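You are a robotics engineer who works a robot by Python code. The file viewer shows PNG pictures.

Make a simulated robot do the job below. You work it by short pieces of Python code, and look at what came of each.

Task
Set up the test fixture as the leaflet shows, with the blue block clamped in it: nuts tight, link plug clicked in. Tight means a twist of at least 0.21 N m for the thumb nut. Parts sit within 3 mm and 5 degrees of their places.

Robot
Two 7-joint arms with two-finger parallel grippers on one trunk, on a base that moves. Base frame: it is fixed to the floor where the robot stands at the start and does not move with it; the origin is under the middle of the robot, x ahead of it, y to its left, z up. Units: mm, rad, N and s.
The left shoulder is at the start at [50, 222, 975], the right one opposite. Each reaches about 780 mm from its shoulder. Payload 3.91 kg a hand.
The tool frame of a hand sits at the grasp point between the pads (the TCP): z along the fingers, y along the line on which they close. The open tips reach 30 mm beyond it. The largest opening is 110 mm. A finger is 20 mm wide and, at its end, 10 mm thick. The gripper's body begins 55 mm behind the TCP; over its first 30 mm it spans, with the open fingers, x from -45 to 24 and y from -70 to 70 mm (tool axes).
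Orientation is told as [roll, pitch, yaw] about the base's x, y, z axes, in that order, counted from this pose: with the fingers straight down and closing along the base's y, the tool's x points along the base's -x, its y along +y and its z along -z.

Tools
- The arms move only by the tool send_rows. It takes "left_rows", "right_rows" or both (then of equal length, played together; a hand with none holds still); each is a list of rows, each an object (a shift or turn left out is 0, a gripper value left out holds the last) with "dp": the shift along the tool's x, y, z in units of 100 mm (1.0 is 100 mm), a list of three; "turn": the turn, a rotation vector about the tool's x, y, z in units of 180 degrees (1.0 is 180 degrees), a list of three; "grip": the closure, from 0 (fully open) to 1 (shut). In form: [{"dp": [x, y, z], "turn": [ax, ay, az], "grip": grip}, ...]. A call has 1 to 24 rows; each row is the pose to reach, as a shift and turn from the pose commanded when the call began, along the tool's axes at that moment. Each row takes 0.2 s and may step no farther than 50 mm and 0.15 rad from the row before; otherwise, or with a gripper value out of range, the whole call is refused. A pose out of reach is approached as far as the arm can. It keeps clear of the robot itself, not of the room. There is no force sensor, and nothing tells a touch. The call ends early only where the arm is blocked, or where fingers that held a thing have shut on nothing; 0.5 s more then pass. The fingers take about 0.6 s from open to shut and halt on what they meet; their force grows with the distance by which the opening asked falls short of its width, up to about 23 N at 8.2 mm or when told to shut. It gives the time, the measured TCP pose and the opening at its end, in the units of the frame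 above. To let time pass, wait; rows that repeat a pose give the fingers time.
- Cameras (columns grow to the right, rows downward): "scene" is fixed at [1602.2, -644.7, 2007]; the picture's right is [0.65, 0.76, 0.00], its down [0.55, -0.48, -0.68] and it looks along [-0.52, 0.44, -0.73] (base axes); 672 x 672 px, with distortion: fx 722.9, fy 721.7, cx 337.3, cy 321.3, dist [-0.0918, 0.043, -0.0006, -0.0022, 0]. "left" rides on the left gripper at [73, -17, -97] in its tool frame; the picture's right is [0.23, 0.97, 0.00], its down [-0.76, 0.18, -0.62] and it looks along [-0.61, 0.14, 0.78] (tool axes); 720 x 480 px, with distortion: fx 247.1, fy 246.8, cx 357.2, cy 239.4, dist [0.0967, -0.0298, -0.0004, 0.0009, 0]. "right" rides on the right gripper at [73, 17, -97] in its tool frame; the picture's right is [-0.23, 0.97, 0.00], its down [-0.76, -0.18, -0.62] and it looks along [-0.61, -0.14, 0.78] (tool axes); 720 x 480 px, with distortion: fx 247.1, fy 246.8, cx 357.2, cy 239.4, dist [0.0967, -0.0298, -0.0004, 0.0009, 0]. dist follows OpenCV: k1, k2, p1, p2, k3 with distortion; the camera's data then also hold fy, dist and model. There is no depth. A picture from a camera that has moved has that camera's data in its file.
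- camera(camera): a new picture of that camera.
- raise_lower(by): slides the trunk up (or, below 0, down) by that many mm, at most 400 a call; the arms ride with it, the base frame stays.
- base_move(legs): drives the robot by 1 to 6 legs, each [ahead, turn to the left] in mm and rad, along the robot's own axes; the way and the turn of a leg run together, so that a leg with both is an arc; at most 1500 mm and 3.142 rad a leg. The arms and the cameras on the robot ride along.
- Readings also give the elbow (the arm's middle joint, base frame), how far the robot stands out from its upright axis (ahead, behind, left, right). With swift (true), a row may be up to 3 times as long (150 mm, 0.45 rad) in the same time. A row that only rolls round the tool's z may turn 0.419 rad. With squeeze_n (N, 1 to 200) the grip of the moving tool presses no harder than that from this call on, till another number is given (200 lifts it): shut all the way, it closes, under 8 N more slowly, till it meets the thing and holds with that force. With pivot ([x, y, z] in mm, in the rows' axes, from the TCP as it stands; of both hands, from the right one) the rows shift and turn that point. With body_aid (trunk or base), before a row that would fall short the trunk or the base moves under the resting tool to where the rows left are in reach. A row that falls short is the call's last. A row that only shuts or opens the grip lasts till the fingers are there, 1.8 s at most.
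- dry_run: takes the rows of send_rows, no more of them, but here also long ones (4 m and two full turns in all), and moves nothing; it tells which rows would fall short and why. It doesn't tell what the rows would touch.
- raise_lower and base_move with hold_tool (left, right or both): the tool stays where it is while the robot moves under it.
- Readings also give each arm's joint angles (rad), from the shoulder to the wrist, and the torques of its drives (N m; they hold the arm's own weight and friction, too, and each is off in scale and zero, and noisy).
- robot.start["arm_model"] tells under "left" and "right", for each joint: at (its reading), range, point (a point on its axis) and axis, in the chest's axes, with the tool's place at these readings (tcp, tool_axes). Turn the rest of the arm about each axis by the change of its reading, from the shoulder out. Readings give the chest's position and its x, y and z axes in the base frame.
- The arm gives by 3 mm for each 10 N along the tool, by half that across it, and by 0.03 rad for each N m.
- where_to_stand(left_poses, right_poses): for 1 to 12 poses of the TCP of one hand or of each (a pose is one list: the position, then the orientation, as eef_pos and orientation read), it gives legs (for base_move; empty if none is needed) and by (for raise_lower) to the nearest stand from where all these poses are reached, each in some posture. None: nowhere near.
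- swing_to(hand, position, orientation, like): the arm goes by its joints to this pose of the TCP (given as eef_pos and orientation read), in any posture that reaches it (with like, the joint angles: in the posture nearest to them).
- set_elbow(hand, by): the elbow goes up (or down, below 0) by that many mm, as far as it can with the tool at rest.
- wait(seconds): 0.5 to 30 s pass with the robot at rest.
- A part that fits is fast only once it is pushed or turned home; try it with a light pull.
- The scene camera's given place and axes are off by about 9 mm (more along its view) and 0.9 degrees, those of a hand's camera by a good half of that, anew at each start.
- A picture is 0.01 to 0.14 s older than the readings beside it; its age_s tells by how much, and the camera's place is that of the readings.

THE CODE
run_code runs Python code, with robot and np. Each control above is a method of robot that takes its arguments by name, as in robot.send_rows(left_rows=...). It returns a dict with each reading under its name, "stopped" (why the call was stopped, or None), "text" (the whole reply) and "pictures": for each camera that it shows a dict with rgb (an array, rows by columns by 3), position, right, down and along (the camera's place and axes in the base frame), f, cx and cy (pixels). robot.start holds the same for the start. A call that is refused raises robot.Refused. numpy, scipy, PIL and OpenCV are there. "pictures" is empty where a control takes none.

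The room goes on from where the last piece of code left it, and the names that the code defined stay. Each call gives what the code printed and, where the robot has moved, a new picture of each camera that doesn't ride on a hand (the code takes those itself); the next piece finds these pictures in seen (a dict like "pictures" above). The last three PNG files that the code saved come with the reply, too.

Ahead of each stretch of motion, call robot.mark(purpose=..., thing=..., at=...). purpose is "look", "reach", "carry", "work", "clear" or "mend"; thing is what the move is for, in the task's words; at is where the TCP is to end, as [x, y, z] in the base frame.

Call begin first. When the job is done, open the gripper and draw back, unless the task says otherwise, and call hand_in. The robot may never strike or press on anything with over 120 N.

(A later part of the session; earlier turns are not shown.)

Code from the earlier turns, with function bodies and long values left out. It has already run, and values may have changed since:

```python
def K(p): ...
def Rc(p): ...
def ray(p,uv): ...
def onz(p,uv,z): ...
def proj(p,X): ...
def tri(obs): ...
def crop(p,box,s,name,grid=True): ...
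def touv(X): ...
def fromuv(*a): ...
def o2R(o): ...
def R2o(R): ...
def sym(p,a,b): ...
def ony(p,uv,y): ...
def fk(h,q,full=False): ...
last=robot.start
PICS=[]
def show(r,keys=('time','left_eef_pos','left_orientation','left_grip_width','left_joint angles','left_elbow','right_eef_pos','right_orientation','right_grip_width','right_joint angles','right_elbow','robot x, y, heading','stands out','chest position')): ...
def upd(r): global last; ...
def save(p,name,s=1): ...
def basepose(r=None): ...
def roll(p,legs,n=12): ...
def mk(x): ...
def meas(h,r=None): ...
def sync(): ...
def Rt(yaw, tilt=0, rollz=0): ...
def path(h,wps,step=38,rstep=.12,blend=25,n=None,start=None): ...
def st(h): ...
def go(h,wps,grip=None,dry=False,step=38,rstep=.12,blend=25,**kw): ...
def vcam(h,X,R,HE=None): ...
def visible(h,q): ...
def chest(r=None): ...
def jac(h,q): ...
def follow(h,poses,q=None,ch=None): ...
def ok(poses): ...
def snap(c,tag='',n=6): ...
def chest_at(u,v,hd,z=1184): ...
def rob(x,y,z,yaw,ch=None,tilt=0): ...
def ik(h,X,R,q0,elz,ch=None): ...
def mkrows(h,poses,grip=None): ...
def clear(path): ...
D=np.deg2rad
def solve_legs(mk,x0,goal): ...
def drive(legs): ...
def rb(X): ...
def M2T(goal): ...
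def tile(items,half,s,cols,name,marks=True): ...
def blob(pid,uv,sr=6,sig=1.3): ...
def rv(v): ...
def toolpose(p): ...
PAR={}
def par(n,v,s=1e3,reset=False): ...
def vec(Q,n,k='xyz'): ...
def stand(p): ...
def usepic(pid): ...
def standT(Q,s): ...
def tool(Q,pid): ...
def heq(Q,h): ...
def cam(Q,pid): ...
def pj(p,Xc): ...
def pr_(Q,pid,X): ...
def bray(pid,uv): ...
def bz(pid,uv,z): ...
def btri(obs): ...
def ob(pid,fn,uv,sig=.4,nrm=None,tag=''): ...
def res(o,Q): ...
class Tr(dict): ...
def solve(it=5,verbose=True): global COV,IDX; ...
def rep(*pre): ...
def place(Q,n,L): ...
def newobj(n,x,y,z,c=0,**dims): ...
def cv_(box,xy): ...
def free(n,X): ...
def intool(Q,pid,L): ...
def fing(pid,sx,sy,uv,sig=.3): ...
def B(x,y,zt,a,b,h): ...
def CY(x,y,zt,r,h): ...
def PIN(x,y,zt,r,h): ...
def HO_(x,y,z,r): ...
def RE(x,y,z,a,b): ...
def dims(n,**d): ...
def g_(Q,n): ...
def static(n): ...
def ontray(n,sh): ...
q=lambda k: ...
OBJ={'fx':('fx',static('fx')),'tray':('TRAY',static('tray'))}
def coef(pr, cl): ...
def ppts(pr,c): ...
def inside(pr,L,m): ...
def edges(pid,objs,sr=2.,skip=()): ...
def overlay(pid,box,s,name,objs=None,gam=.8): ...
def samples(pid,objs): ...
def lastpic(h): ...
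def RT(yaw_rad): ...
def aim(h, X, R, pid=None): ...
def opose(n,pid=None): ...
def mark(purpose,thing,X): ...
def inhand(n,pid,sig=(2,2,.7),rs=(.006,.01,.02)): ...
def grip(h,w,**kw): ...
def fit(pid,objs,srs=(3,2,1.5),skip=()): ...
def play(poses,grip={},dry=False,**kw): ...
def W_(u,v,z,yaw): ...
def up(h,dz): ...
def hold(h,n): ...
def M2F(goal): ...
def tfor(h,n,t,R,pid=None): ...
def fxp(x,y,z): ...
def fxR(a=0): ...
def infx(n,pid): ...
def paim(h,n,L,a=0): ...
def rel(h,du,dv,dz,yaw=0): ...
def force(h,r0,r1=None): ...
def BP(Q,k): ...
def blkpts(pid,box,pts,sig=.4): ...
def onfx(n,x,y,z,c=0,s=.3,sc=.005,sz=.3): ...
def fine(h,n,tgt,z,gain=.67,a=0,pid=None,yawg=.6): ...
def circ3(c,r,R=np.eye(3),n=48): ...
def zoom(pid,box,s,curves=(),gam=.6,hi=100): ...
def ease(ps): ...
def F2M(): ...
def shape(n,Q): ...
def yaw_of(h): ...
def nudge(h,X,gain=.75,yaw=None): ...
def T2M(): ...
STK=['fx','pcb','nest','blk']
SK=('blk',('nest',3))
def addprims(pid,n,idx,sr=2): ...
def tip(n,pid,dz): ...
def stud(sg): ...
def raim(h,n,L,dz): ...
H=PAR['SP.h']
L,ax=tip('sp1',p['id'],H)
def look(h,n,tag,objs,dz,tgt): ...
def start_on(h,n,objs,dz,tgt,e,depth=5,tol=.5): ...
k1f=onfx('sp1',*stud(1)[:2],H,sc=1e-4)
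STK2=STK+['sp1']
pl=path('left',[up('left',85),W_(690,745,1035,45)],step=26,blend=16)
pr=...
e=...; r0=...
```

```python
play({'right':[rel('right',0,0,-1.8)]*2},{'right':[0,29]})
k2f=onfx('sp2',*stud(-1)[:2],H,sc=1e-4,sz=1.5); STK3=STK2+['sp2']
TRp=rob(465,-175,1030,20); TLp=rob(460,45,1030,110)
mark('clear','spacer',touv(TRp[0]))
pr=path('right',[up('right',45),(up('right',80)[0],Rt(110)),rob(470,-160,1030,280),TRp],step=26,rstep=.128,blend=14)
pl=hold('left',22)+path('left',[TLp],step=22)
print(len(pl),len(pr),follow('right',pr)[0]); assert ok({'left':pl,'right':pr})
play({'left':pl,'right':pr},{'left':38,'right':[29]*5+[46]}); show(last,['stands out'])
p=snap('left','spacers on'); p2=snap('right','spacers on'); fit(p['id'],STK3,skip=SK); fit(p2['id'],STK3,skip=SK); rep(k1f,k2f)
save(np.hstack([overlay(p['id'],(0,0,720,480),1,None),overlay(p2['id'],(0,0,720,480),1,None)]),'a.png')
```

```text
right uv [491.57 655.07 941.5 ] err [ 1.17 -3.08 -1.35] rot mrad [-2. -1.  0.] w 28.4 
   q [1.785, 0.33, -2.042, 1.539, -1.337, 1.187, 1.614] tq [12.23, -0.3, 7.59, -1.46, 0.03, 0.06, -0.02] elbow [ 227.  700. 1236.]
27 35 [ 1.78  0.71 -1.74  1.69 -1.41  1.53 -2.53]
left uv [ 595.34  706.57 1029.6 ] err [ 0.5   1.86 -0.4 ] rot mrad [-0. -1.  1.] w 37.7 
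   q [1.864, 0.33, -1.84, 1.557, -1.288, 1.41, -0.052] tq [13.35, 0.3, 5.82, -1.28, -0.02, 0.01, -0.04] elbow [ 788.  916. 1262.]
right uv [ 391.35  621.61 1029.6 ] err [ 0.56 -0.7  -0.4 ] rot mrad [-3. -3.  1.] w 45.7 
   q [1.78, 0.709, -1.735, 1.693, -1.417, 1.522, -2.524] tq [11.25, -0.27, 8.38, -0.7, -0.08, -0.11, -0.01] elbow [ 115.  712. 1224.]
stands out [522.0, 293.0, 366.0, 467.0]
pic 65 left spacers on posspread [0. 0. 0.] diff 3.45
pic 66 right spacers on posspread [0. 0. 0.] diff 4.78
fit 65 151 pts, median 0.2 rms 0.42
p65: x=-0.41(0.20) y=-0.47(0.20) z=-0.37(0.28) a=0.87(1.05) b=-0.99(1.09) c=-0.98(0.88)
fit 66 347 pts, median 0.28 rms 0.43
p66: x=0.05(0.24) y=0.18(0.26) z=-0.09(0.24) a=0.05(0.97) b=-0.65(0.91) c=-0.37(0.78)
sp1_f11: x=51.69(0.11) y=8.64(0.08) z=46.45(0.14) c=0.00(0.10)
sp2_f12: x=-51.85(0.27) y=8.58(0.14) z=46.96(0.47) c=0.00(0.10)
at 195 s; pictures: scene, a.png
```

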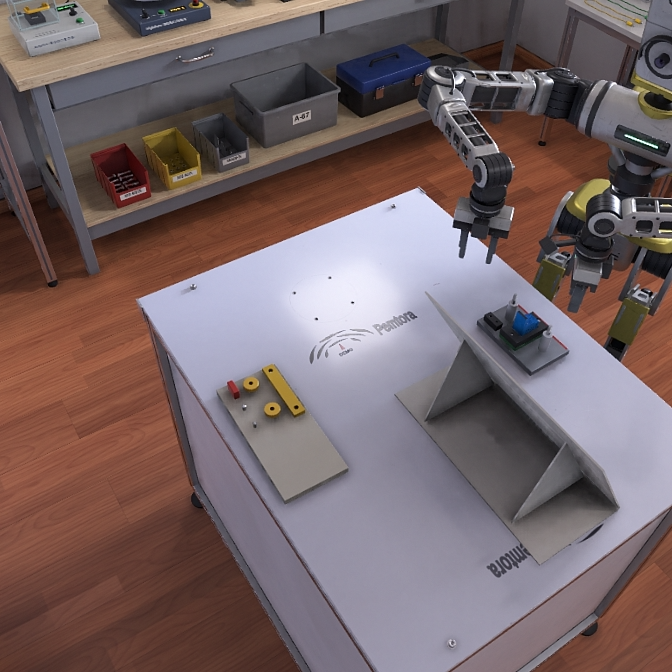

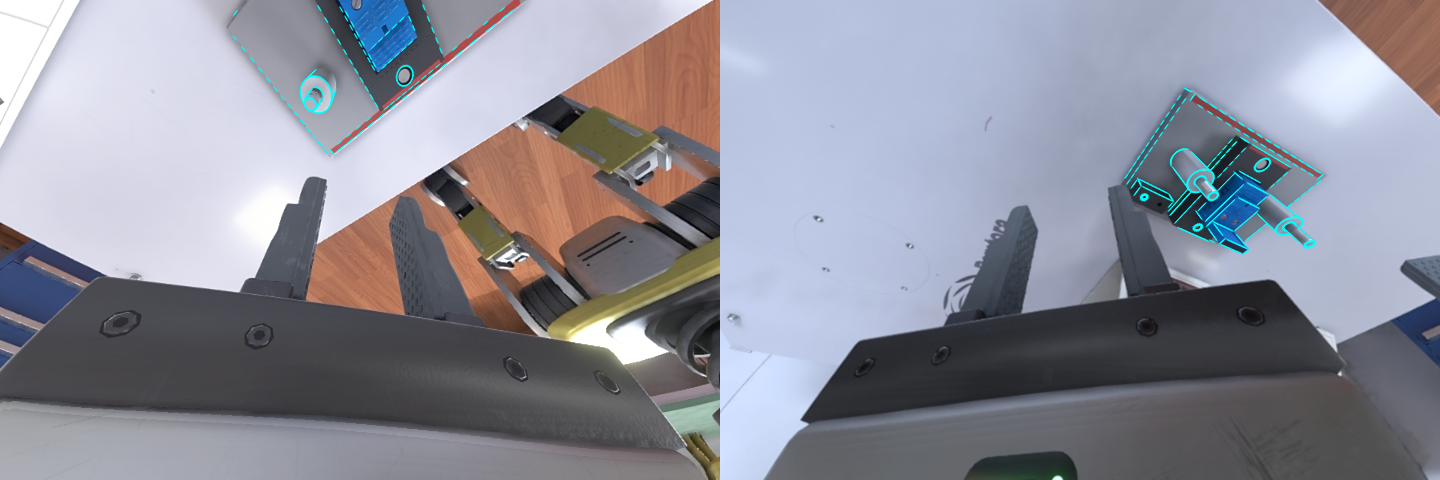

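```python
def F2M():
    for b in(-40,-70,-100,-130,-160):
        legs,c=solve_legs(lambda x,p:[[b,-p[2]],[x[0],0],[-400*D(91),D(91)],[x[1],0]],[-200,-600],np.array([-310,160]))
        if min(c)>45: break
    assert min(c)>45; drive(legs)
def M2T(goal):
    hh=D(178.5)
    legs,c=solve_legs(lambda x,p:[[x[0],0],[-290*(hh-p[2]),hh-p[2]],[x[1],0],[0,D(goal[2])-hh]],[-100,-250],np.array(goal))
    pp=roll(basepose(),legs); print('axis to table',np.hypot(np.minimum(pp[:,0],0),np.minimum(pp[:,1],0)).min())
    assert min(c)>25; drive(legs)
mark('reach','thumb nut',opose('n2')[0]+[0,0,18])
F2M(); M2T([175,-304,71]); a=snap('left','T3');b=snap('right','T3'); st('left');st('right')
TRAY4=['tray','bar','plug','n1','n2']
fit(a['id'],TRAY4);fit(b['id'],TRAY4); rep('n2','NUT','bar','BAR','tray','plug','PLUG')
save(np.hstack([a['rgb'],b['rgb']]),'a.png')
```

```text
legs [[-40.0, 1.21], [-280.01, 0.0], [-635.3, 1.59], [-571.91, 0.0]] clear (54, 563) end [-310.    160.      1.59]
base [-348.55  164.73] 88.7 t 206.6
legs [[-165.83, 0.0], [-454.57, 1.57], [-245.09, 0.0], [0.0, -1.88]] clear (56, 27) end [ 175.   -304.      1.24]
axis to table 299.3162820819295
base [ 180.57 -284.5 ] 71.7 t 217.9
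pic 67 left T3 posspread [0. 0. 0.] diff 2.09
pic 68 right T3 posspread [0. 0. 0.] diff 3.51
left uv [ 281.54  164.65 1030.1 ] err [0. 0. 0.] rot mrad [0. 0. 0.] w 37.7 
   q [1.862, 0.33, -1.838, 1.557, -1.292, 1.414, -0.052] tq [13.09, 0.58, 5.88, -1.01, -0.03, -0.04, -0.05] elbow [  -2.  118. 1260.]
right uv [ 493.93  101.8  1029.1 ] err [0. 0. 0.] rot mrad [0. 0. 0.] w 45.7 
   q [1.778, 0.709, -1.731, 1.691, -1.419, 1.524, -2.531] tq [11.41, -0.48, 8.18, -1.2, 0.02, 0.09, -0.04] elbow [ 652. -144. 1228.]
fit 67 122 pts, median 0.13 rms 0.33
p67: x=-0.03(0.42) y=-0.14(0.42) z=0.19(0.33) a=-0.34(1.25) b=-0.08(1.26) c=-0.44(1.13)
fit 68 234 pts, median 0.2 rms 0.36
p68: x=-0.36(0.34) y=0.08(0.35) z=0.33(0.24) a=0.15(1.20) b=0.66(1.07) c=-0.43(0.97)
n2: x=443.15(0.51) y=105.66(0.51) z=897.78(30.00) c=0.00(0.10)
NUT: R=15.07(0.04) h=14.84(0.12) r=4.22(0.02) k=9.49(0.19)
bar: x=408.70(0.52) y=148.34(0.50) z=892.30(30.00) c=-13.11(1.04)
BAR: h=9.80(0.13) hu=51.99(0.07) r=4.45(0.02) A=65.85(0.11) B=11.90(0.04)
tray: x=478.09(0.52) y=100.99(0.51) z=884.31(0.29) c=-13.56(1.13)
plug: x=362.41(0.54) y=64.81(0.52) z=905.00(30.00) c=-7.75(11.75)
PLUG: h=21.64(0.33) A=15.61(0.12) B=4.93(0.11)
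at 218 s; pictures: scene, a.png
```

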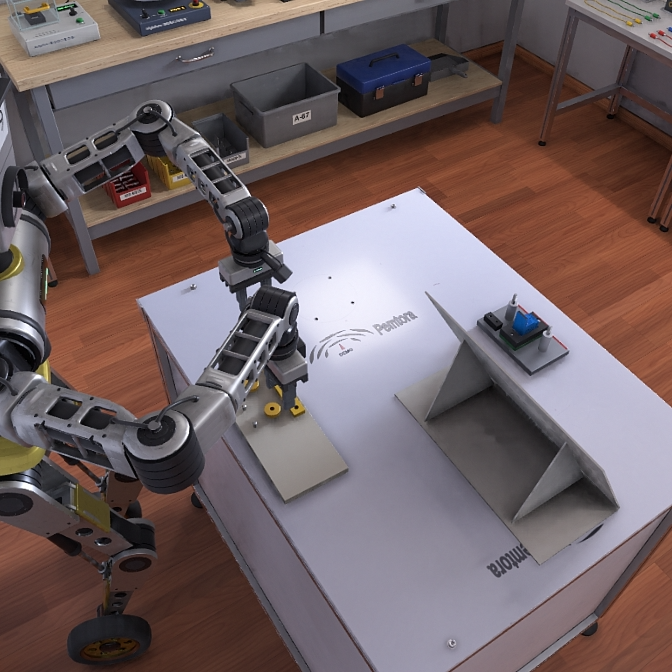

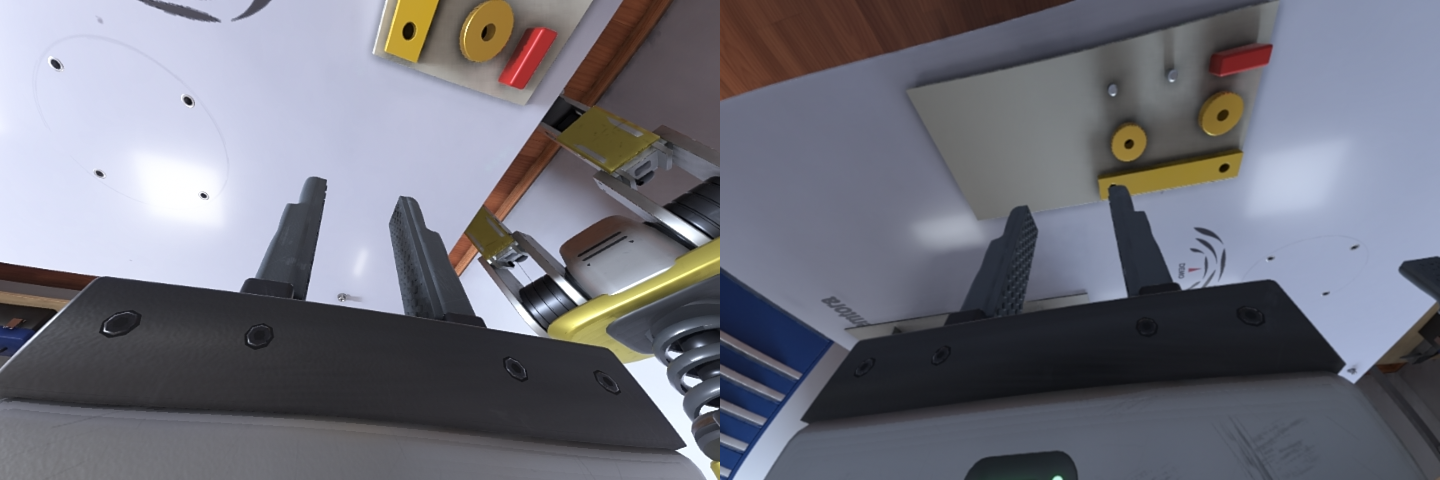

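```python
t=opose('n2')[0]; Rg=RT(D(91))
mark('reach','thumb nut',t+[0,0,18.5])
ps=ease(path('right',[aim('right',t+[4,0,65],Rg),aim('right',t+[0,0,50],Rg),aim('right',t+[0,0,29],Rg)],step=25,blend=14)); assert ok({'right':ps})
play({'right':ps}); assert not last['stopped']; p=snap('right','at n2'); fit(p['id'],TRAY4); t=opose('n2')[0]
go('right',[nudge('right',t+[0,0,18.3])],step=6); grip('right',0)
p=snap('right','n2 gripped'); kn2=inhand('n2',p['id'],(1.5,1.5,.3),(.003,.003,1e-4)); fit(p['id'],TRAY4); rep(kn2); print(opose('n2',p['id'])[0],t)
overlay(p['id'],(250,130,450,320),5,'a.png');
```

```text
right uv [442.79 105.6  926.9 ] err [-1.04 -1.01 -0.76] rot mrad [ 2.  0. -4.] w 45.7 
   q [1.587, 0.578, -1.805, 1.684, -1.583, 1.342, -2.372] tq [11.58, 0.35, 8.14, -0.01, -0.04, 0.03, 0.02] elbow [ 628. -107. 1182.]
pic 69 right at n2 posspread [0. 0. 0.] diff 5.71
fit 69 237 pts, median 0.2 rms 0.46
p69: x=0.13(0.27) y=0.47(0.28) z=-0.12(0.17) a=0.30(1.16) b=0.26(0.87) c=0.41(0.86)
nudge [ -0.38   0.05 -10.12] [-2.2 -1.6 -0. ]
right uv [443.49 105.61 917.8 ] err [-0.05 -1.04  0.26] rot mrad [ 2.  0. -4.] w 45.7 
   q [1.569, 0.576, -1.813, 1.679, -1.6, 1.326, -2.37] tq [11.85, -0.51, 8.05, -0.66, -0.03, -0.09, 0.04] elbow [ 627. -106. 1180.]
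right uv [443.49 105.61 918.2 ] err [-0.05 -1.04  0.66] rot mrad [ 2. -2. -4.] w 29.1 
   q [1.569, 0.576, -1.813, 1.679, -1.599, 1.328, -2.37] tq [11.65, 0.08, 8.05, 0.09, 0.03, -0.01, -0.01] elbow [ 627. -106. 1180.]
pic 70 right n2 gripped posspread [0. 0. 0.] diff 1.03
fit 70 214 pts, median 0.19 rms 0.45
p70: x=0.42(0.24) y=0.30(0.24) z=0.06(0.17) a=0.34(1.16) b=0.46(0.88) c=0.29(0.87)
n2_h13: x=-0.60(0.24) y=-0.02(0.12) z=19.11(0.28) a=-0.27(2.98) b=0.26(2.96) c=0.00(0.10)
[443.82 105.55 899.12] [443.11 105.59 899.12]
at 221 s; pictures: scene, a.png
```

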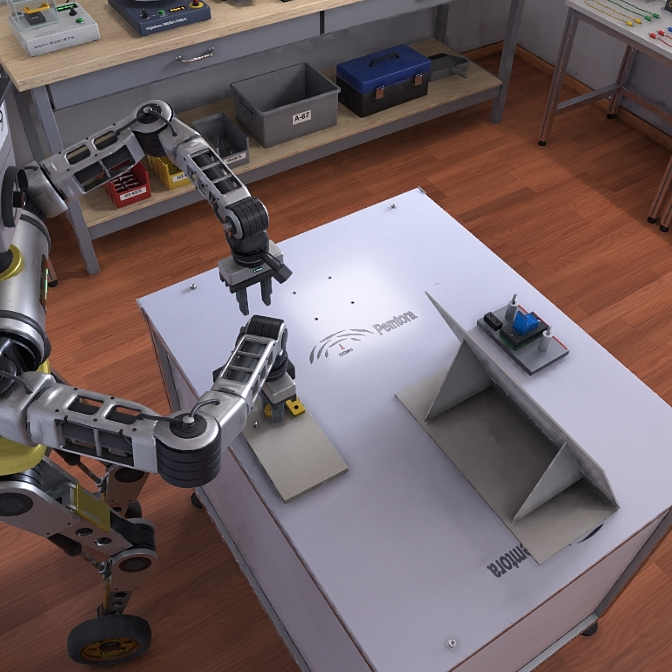

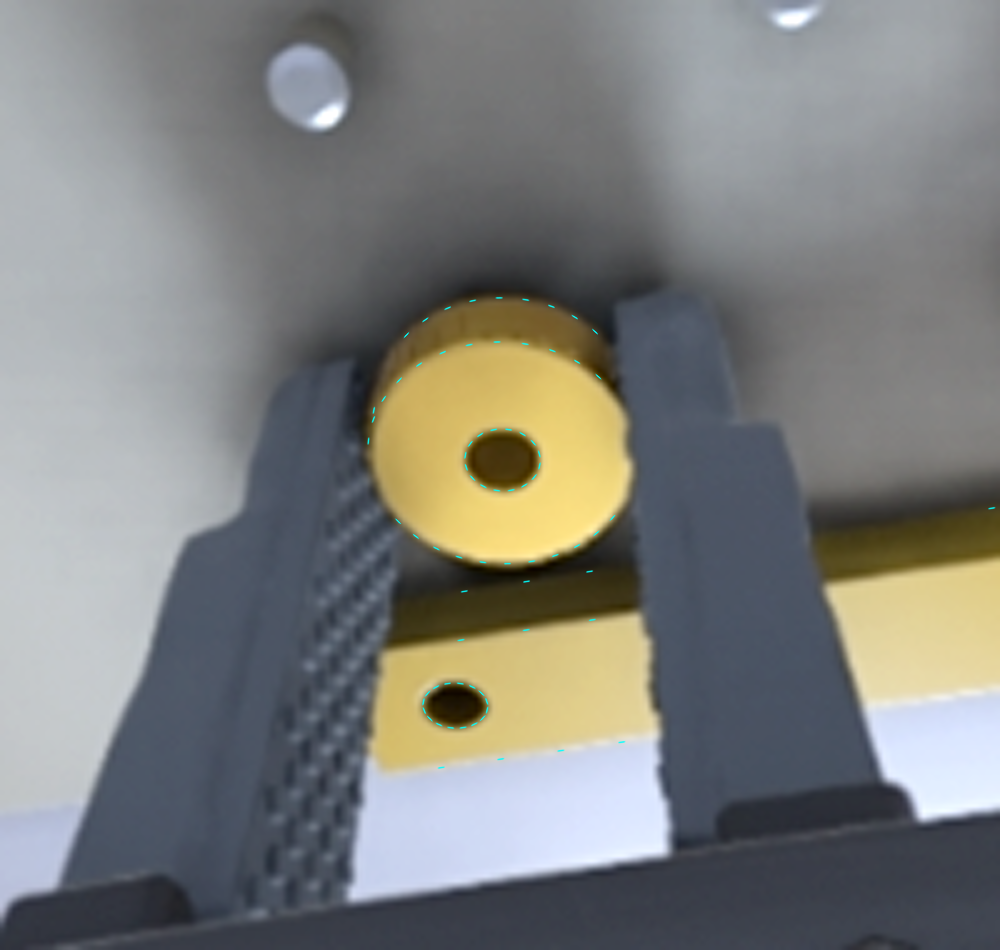

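```python
TRAY5=['tray','bar','plug','n1']; t,R=opose('bar'); g=t+R@[-28,0,0]; Rg=RT(np.pi+PAR['bar.c'])
pr=path('right',[up('right',45),W_(590,35,1030,91)],step=25,blend=18)
pl=hold('left',4)+ease(path('left',[aim('left',g+[-6,0,75],Rg),aim('left',g+[0,0,55],Rg),aim('left',g+[0,0,35],Rg)],step=24,blend=16)); assert ok({'left':pl,'right':pr})
mark('reach','yellow clamp bar',g+[0,0,23])
play({'left':pl,'right':pr}); assert not last['stopped']; p=snap('left','at bar'); fit(p['id'],TRAY5); rep('bar','BAR','plug','PLUG')
p2=snap('right','n2 lifted'); fit(p2['id'],['n2']+TRAY5); rep(kn2)
overlay(p['id'],(280,20,520,300),4,'a.png'); overlay(p2['id'],(250,130,450,320),4,'b.png'); overlay(70,(380,190,620,300),6,'c.png');
```

```text
left uv [381.47 148.61 930.1 ] err [ 0.33 -1.23  0.63] rot mrad [ 4.  4. -1.] w 37.7 
   q [1.63, -0.033, -1.894, 1.166, -1.386, 1.3, -0.099] tq [13.88, -0.12, 5.12, -1.04, -0.06, -0.01, -0.05] elbow [ 107.  108. 1192.]
right uv [ 588.95   33.24 1030.3 ] err [-1.05 -1.76  0.3 ] rot mrad [ 1. -0. -0.] w 29.1 
   q [1.794, 1.059, -1.731, 1.836, -1.456, 1.574, -2.709] tq [9.34, -0.78, 8.26, -1.08, -0.01, -0.02, 0.02] elbow [ 695. -236. 1216.]
pic 71 left at bar posspread [0. 0. 0.] diff 4.31
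fit 71 107 pts, median 0.28 rms 0.51
p71: x=0.19(0.23) y=0.23(0.24) z=-0.48(0.19) a=-0.35(1.14) b=-0.25(1.22) c=0.65(0.94)
bar: x=408.65(0.51) y=148.22(0.49) z=892.30(30.00) c=-13.82(0.96)
BAR: h=9.83(0.10) hu=52.00(0.06) r=4.43(0.02) A=65.82(0.10) B=11.91(0.04)
plug: x=362.43(0.53) y=65.01(0.50) z=905.00(30.00) c=-5.21(6.96)
PLUG: h=22.31(0.18) A=15.72(0.11) B=4.78(0.06)
pic 72 right n2 lifted posspread [0. 0. 0.] diff 6.12
fit 72 238 pts, median 0.21 rms 0.45
p72: x=-0.01(0.30) y=0.33(0.30) z=-0.12(0.30) a=0.54(1.14) b=-0.03(1.02) c=-0.55(0.93)
n2_h13: x=-0.66(0.22) y=-0.03(0.11) z=19.18(0.27) a=-0.43(2.97) b=0.34(2.93) c=0.00(0.10)
at 224 s; pictures: scene, a.png, b.png, c.png
```

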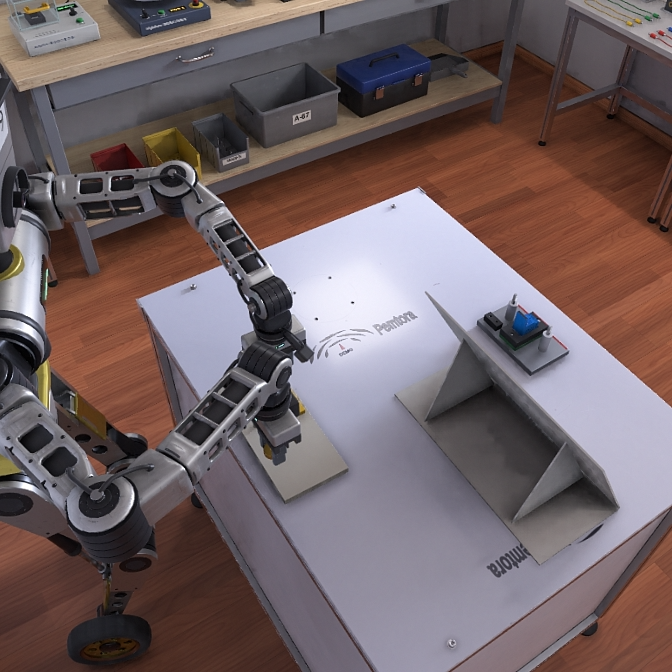

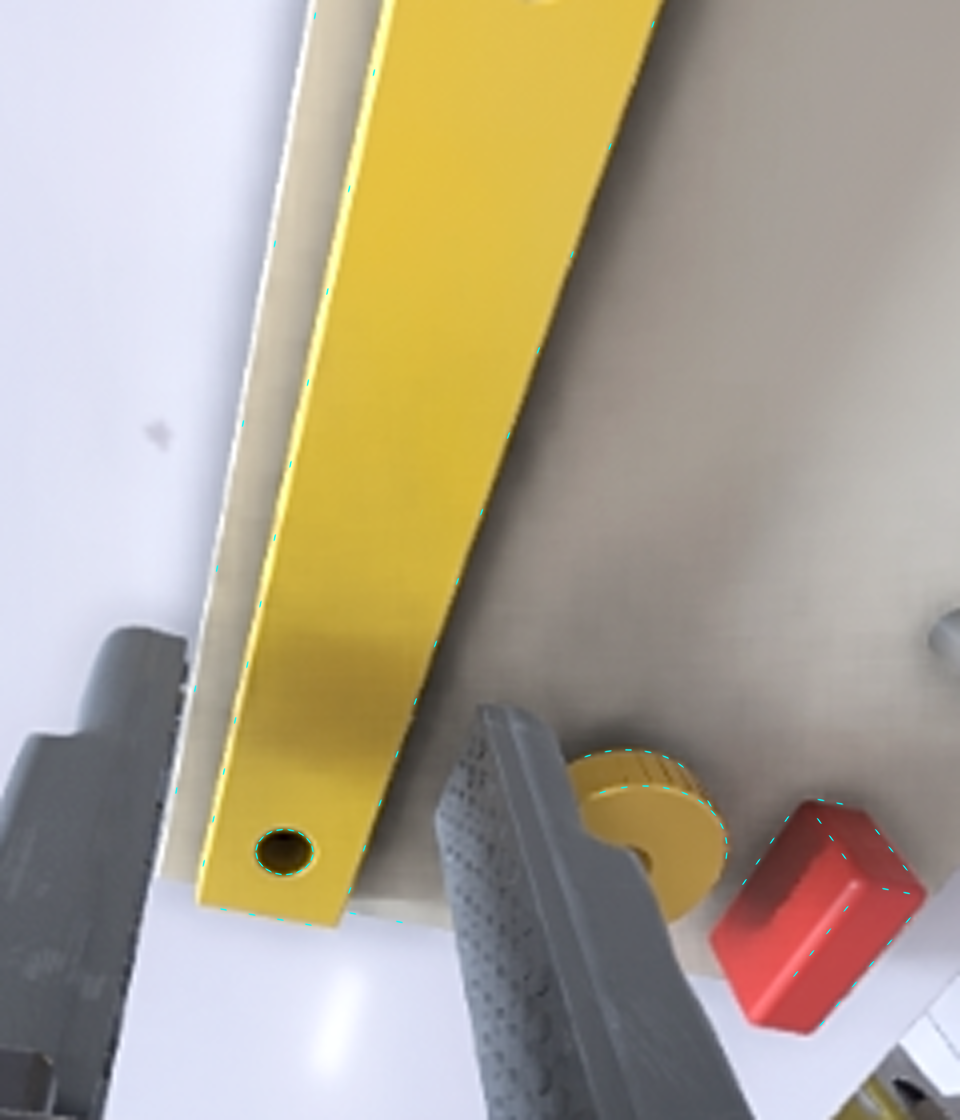

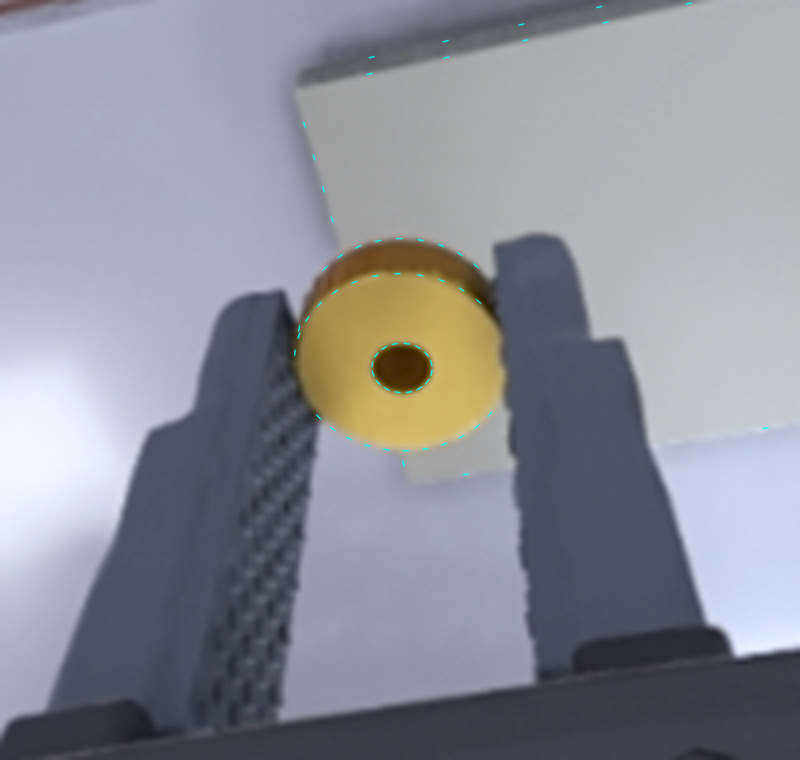

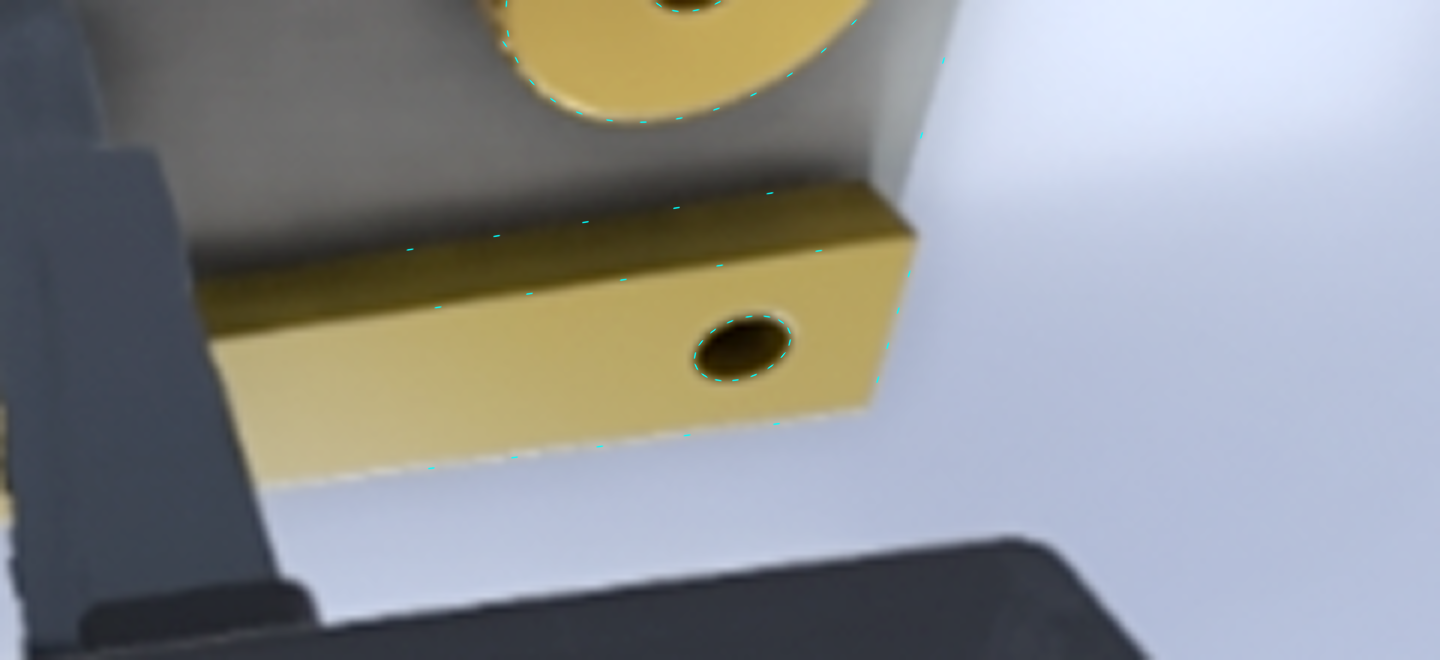

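```python
t,R=opose('bar'); g=t+R@[-27.5,0,0]
go('left',[nudge('left',g+[0,0,21.8],yaw=np.pi+PAR['bar.c'])],step=6); grip('left',0)
p=snap('left','bar gripped'); fit(p['id'],TRAY5,skip=('bar',)); kbar=inhand('bar',p['id'],(1.5,1.5,.3),(.004,.002,.02)); fit(p['id'],TRAY5); rep(kbar); print(opose('bar',p['id'])[0],t)
pl=path('left',[up('left',45),rob(480,20,1020,70)],step=22,blend=16); assert ok({'left':pl})
mark('carry','yellow clamp bar',fxp(27,8,78))
play({'left':pl}); show(last,['stands out']); assert not last['stopped']
p2=snap('left','bar lifted')
save(np.hstack([overlay(p['id'],(280,0,500,300),3,None),overlay(p2['id'],(280,0,500,300),3,None,['bar'])]),'a.png')
```

```text
nudge [ -0.3   -0.52 -13.33] [-1.8 -3.5 -2.2]
left uv [380.53 148.78 914.9 ] err [-0.38 -0.68 -1.24] rot mrad [ 5.  6. -1.] w 37.7 
   q [1.606, -0.035, -1.908, 1.161, -1.401, 1.279, -0.099] tq [13.86, -0.33, 5.12, -0.63, -0.1, -0.05, 0.02] elbow [ 109.  107. 1184.]
left uv [380.56 148.58 914.8 ] err [-0.35 -0.87 -1.34] rot mrad [ 5.  5. -3.] w 23.5 
   q [1.606, -0.035, -1.908, 1.161, -1.401, 1.278, -0.099] tq [13.92, 0.51, 5.19, -0.62, -0.12, -0.07, -0.01] elbow [ 109.  107. 1184.]
pic 73 left bar gripped posspread [0. 0. 0.] diff 4.44
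fit 73 61 pts, median 0.29 rms 0.49
p73: x=0.07(0.25) y=-0.12(0.24) z=0.14(0.24) a=-0.14(1.23) b=-0.18(1.23) c=-0.19(1.17)
fit 73 101 pts, median 0.23 rms 0.48
p73: x=0.07(0.25) y=-0.12(0.24) z=0.14(0.24) a=-0.15(1.23) b=-0.19(1.23) c=-0.19(1.17)
bar_h14: x=28.44(0.12) y=-0.03(0.10) z=21.23(0.21) a=0.13(3.97) b=0.05(1.94) c=4.80(1.62)
[408.45 148.29 894.27] [408.64 148.19 894.25]
left uv [ 313.04  176.39 1020.6 ] err [ 0.24 -0.96  0.6 ] rot mrad [ 2. -2. -3.] w 23.5 
   q [1.792, 0.227, -1.799, 1.393, -1.328, 1.438, -0.798] tq [14.36, -0.03, 6.06, -1.38, -0.03, 0.09, -0.03] elbow [  29.  123. 1242.]
stands out [540.0, 293.0, 336.0, 537.0]
pic 74 left bar lifted posspread [0. 0. 0.] diff 5.41
at 228 s; pictures: scene, a.png
```

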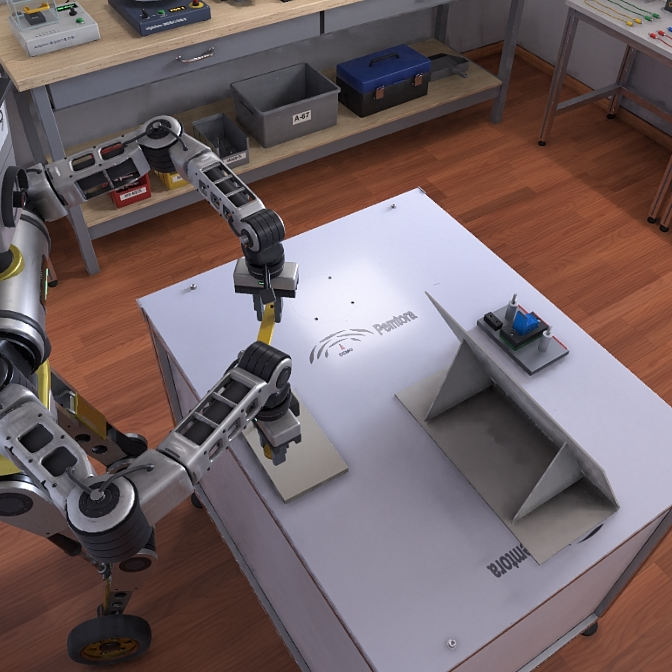

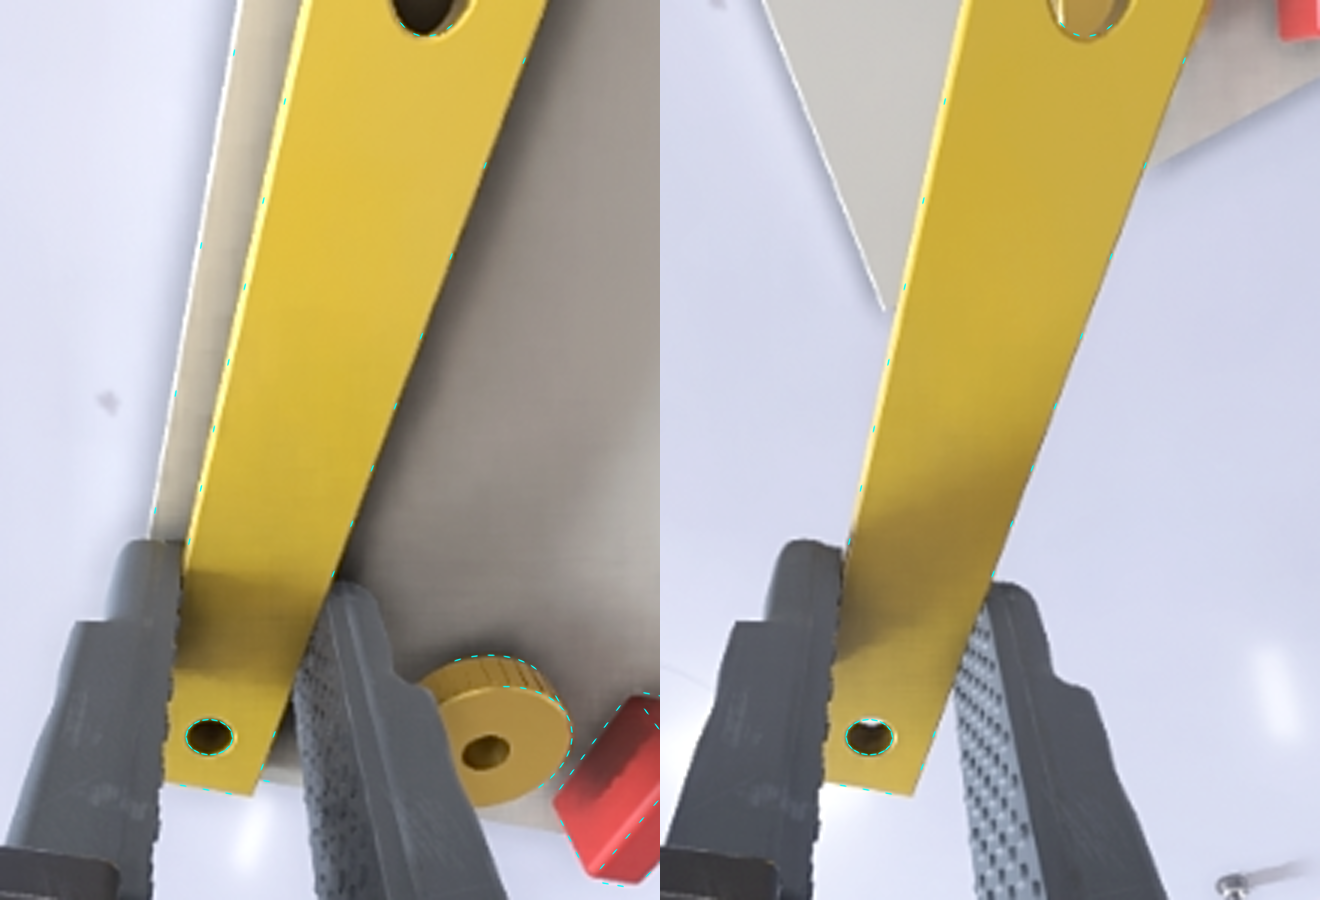

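```python
def T2M():
    ex=float(np.clip((basepose()[1]+310)/600,0.015,.06))
    legs,c=solve_legs(lambda x,p:[[0,np.pi+ex-p[2]],[x[0],0],[300*(D(88)+ex),-D(88)-ex],[x[1],0]],[270,500],np.array([-340,560]))
    assert min(c)>25; drive(legs)
mark('carry','yellow clamp bar',fxp(28,8,77))
T2M(); M2F([410,1100,-70]); a=snap('left','F3');b=snap('right','F3'); st('left');st('right')
kbar=inhand('bar',a['id'],(.5,.2,.3),(.004,.03,.004))
fit(a['id'],STK3+['bar'],skip=SK); fit(b['id'],STK3+['n2'],skip=SK); infx('bar',a['id']); rep(kbar,kn2)
overlay(a['id'],(200,0,560,300),4,'a.png');
```

```text
legs [[0.0, 1.93], [188.69, 0.0], [473.53, -1.58], [563.58, 0.0]] clear (37, 46) end [-340.    560.      1.61]
base [-346.14  535.97] 92.8 t 240.6
legs [[151.2, 0.0], [729.1, -1.62], [229.59, 0.0], [109.96, -1.22]] clear (46, 932) end [ 410.   1100.     -1.22]
base [ 413.5  1098.38] -70.1 t 250.4
pic 75 left F3 posspread [0. 0. 0.] diff 5.51
pic 76 right F3 posspread [0. 0. 0.] diff 7.73
left uv [ 595.45  655.01 1019.6 ] err [0. 0. 0.] rot mrad [0. 0. 0.] w 23.5 
   q [1.789, 0.222, -1.798, 1.386, -1.33, 1.443, -0.794] tq [14.04, 0.77, 5.94, -1.05, -0.01, -0.03, -0.03] elbow [ 780.  874. 1241.]
right uv [ 291.48  596.49 1029.2 ] err [0. 0. 0.] rot mrad [0. 0. 0.] w 29.1 
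   q [1.789, 1.058, -1.726, 1.838, -1.459, 1.574, -2.705] tq [9.74, -1.22, 8.28, -0.87, -0.01, 0.05, 0.0] elbow [  39.  741. 1215.]
fit 75 96 pts, median 0.2 rms 0.58
p75: x=-0.01(0.42) y=0.01(0.42) z=-0.21(0.28) a=-0.09(1.26) b=0.10(1.25) c=0.28(1.15)
fit 76 390 pts, median 0.21 rms 0.45
p76: x=0.16(0.35) y=0.33(0.35) z=-0.44(0.26) a=-0.16(0.95) b=-0.19(0.82) c=-0.17(0.89)
bar in fixture axes [ 24.71   6.11 111.01] mrad [  -4.    2. 3129.]
bar_h15: x=28.41(0.13) y=0.18(0.10) z=21.17(0.26) a=-0.08(3.98) b=-0.22(6.63) c=-3.86(1.82)
n2_h13: x=-0.65(0.21) y=-0.03(0.10) z=19.22(0.26) a=-0.42(2.96) b=0.68(2.91) c=0.00(0.10)
at 250 s; pictures: scene, a.png
```

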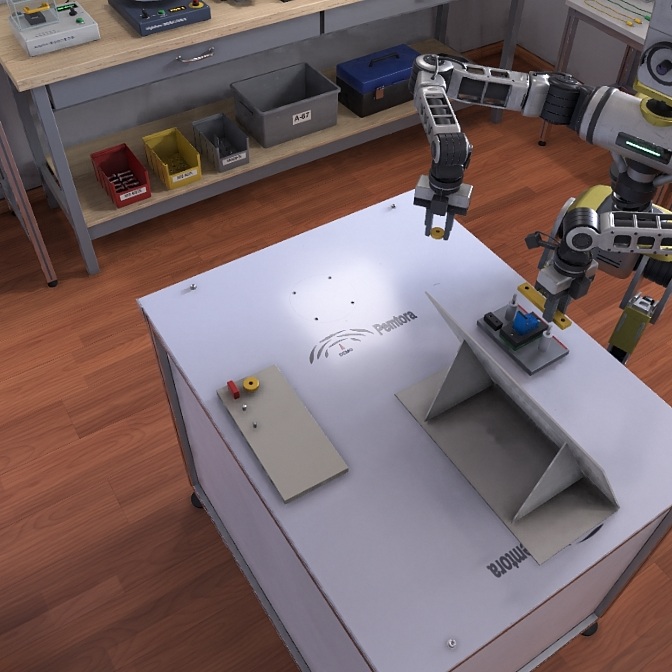

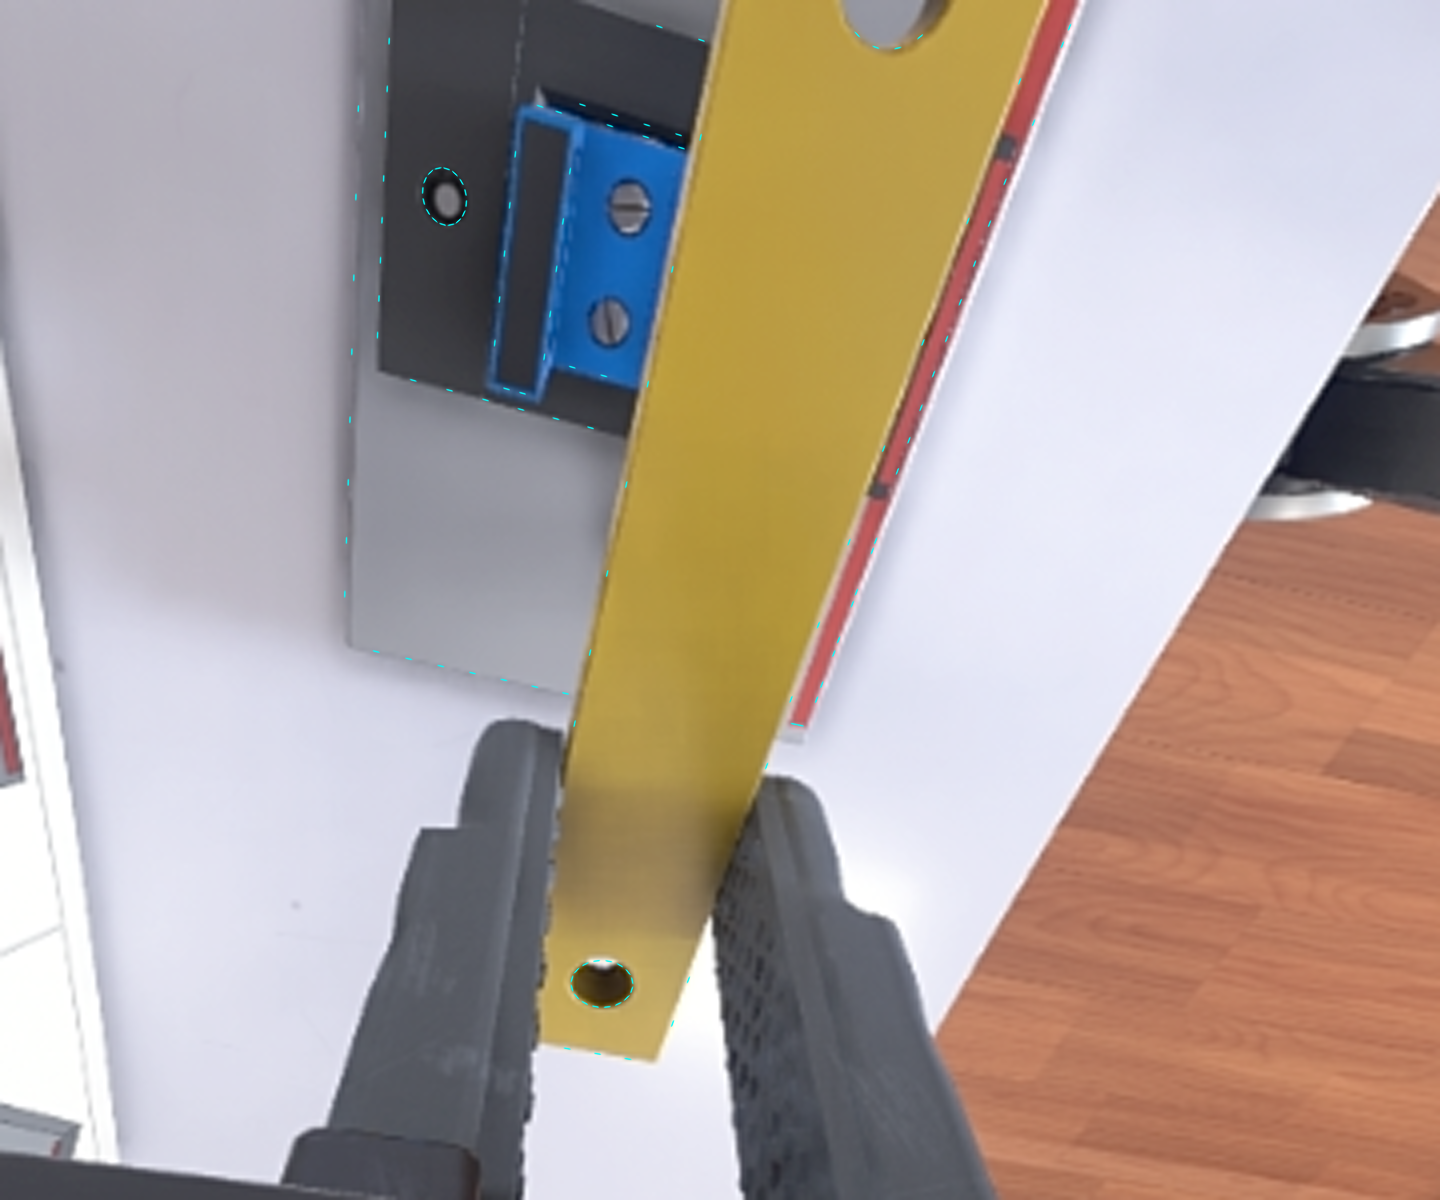

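```python
def both(n,h):
    f=OBJ[n][1]; OBJ[n]=(OBJ[n][0],lambda Q,pid:f(Q,pid if PICS[pid]['cam']==h else PICS[pid]['other']))
both('bar','left')
def lookbar(tag):
    a=snap('left',tag); b=snap('right',tag); b['other']=a['id']
    fit(a['id'],STK3+['bar'],skip=SK); fit(b['id'],STK3+['bar','n2'],skip=SK+('n2',))
    t,R=opose('bar',a['id']); E=[fxR().T@(t+R@[-sg*PAR['BAR.hu'],0,-PAR['BAR.h']]-vec(PAR,'fx'))-stud(sg) for sg in(-1,1)]; print('hole errors',E[0],E[1]); return np.array(E)
ps=ease(path('left',[paim('left','bar',(0,PAR['fx.sv'],98),np.pi),paim('left','bar',(0,PAR['fx.sv'],71.6+9.9+5.5),np.pi)],step=12,blend=6))
mark('carry','yellow clamp bar',fxp(28,8,77))
play({'left':ps}); E=lookbar('bar over studs')
overlay(lastpic('left'),(240,0,560,300),3,'a.png'); c=pr_(PAR,lastpic('right'),fxp(0,0,40))[0].astype(int); overlay(lastpic('right'),(c[0]-120,max(0,c[1]-100),min(720,c[0]+130),c[1]+100),5,'b.png');
```

```text
left uv [569.15 657.7  995.  ] err [-1.61  0.18 -0.53] rot mrad [-4.  2. -6.] w 23.5 
   q [1.751, 0.173, -1.815, 1.401, -1.363, 1.393, -0.719] tq [14.02, 0.14, 6.13, -1.35, 0.04, 0.06, -0.07] elbow [ 767.  867. 1231.]
pic 77 left bar over studs posspread [0. 0. 0.] diff 13.54
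pic 78 right bar over studs posspread [0. 0. 0.] diff 14.47
fit 77 107 pts, median 0.19 rms 0.44
p77: x=-0.03(0.29) y=0.49(0.29) z=-0.09(0.23) a=0.44(1.22) b=-0.11(1.25) c=0.17(1.08)
fit 78 333 pts, median 0.19 rms 0.41
p78: x=-0.02(0.30) y=0.09(0.29) z=-0.21(0.29) a=-0.36(0.94) b=0.52(0.92) c=-0.92(0.84)
hole errors [-0.57  1.3   5.26] [-0.43  0.91  5.31]
at 252 s; pictures: scene, a.png, b.png
```

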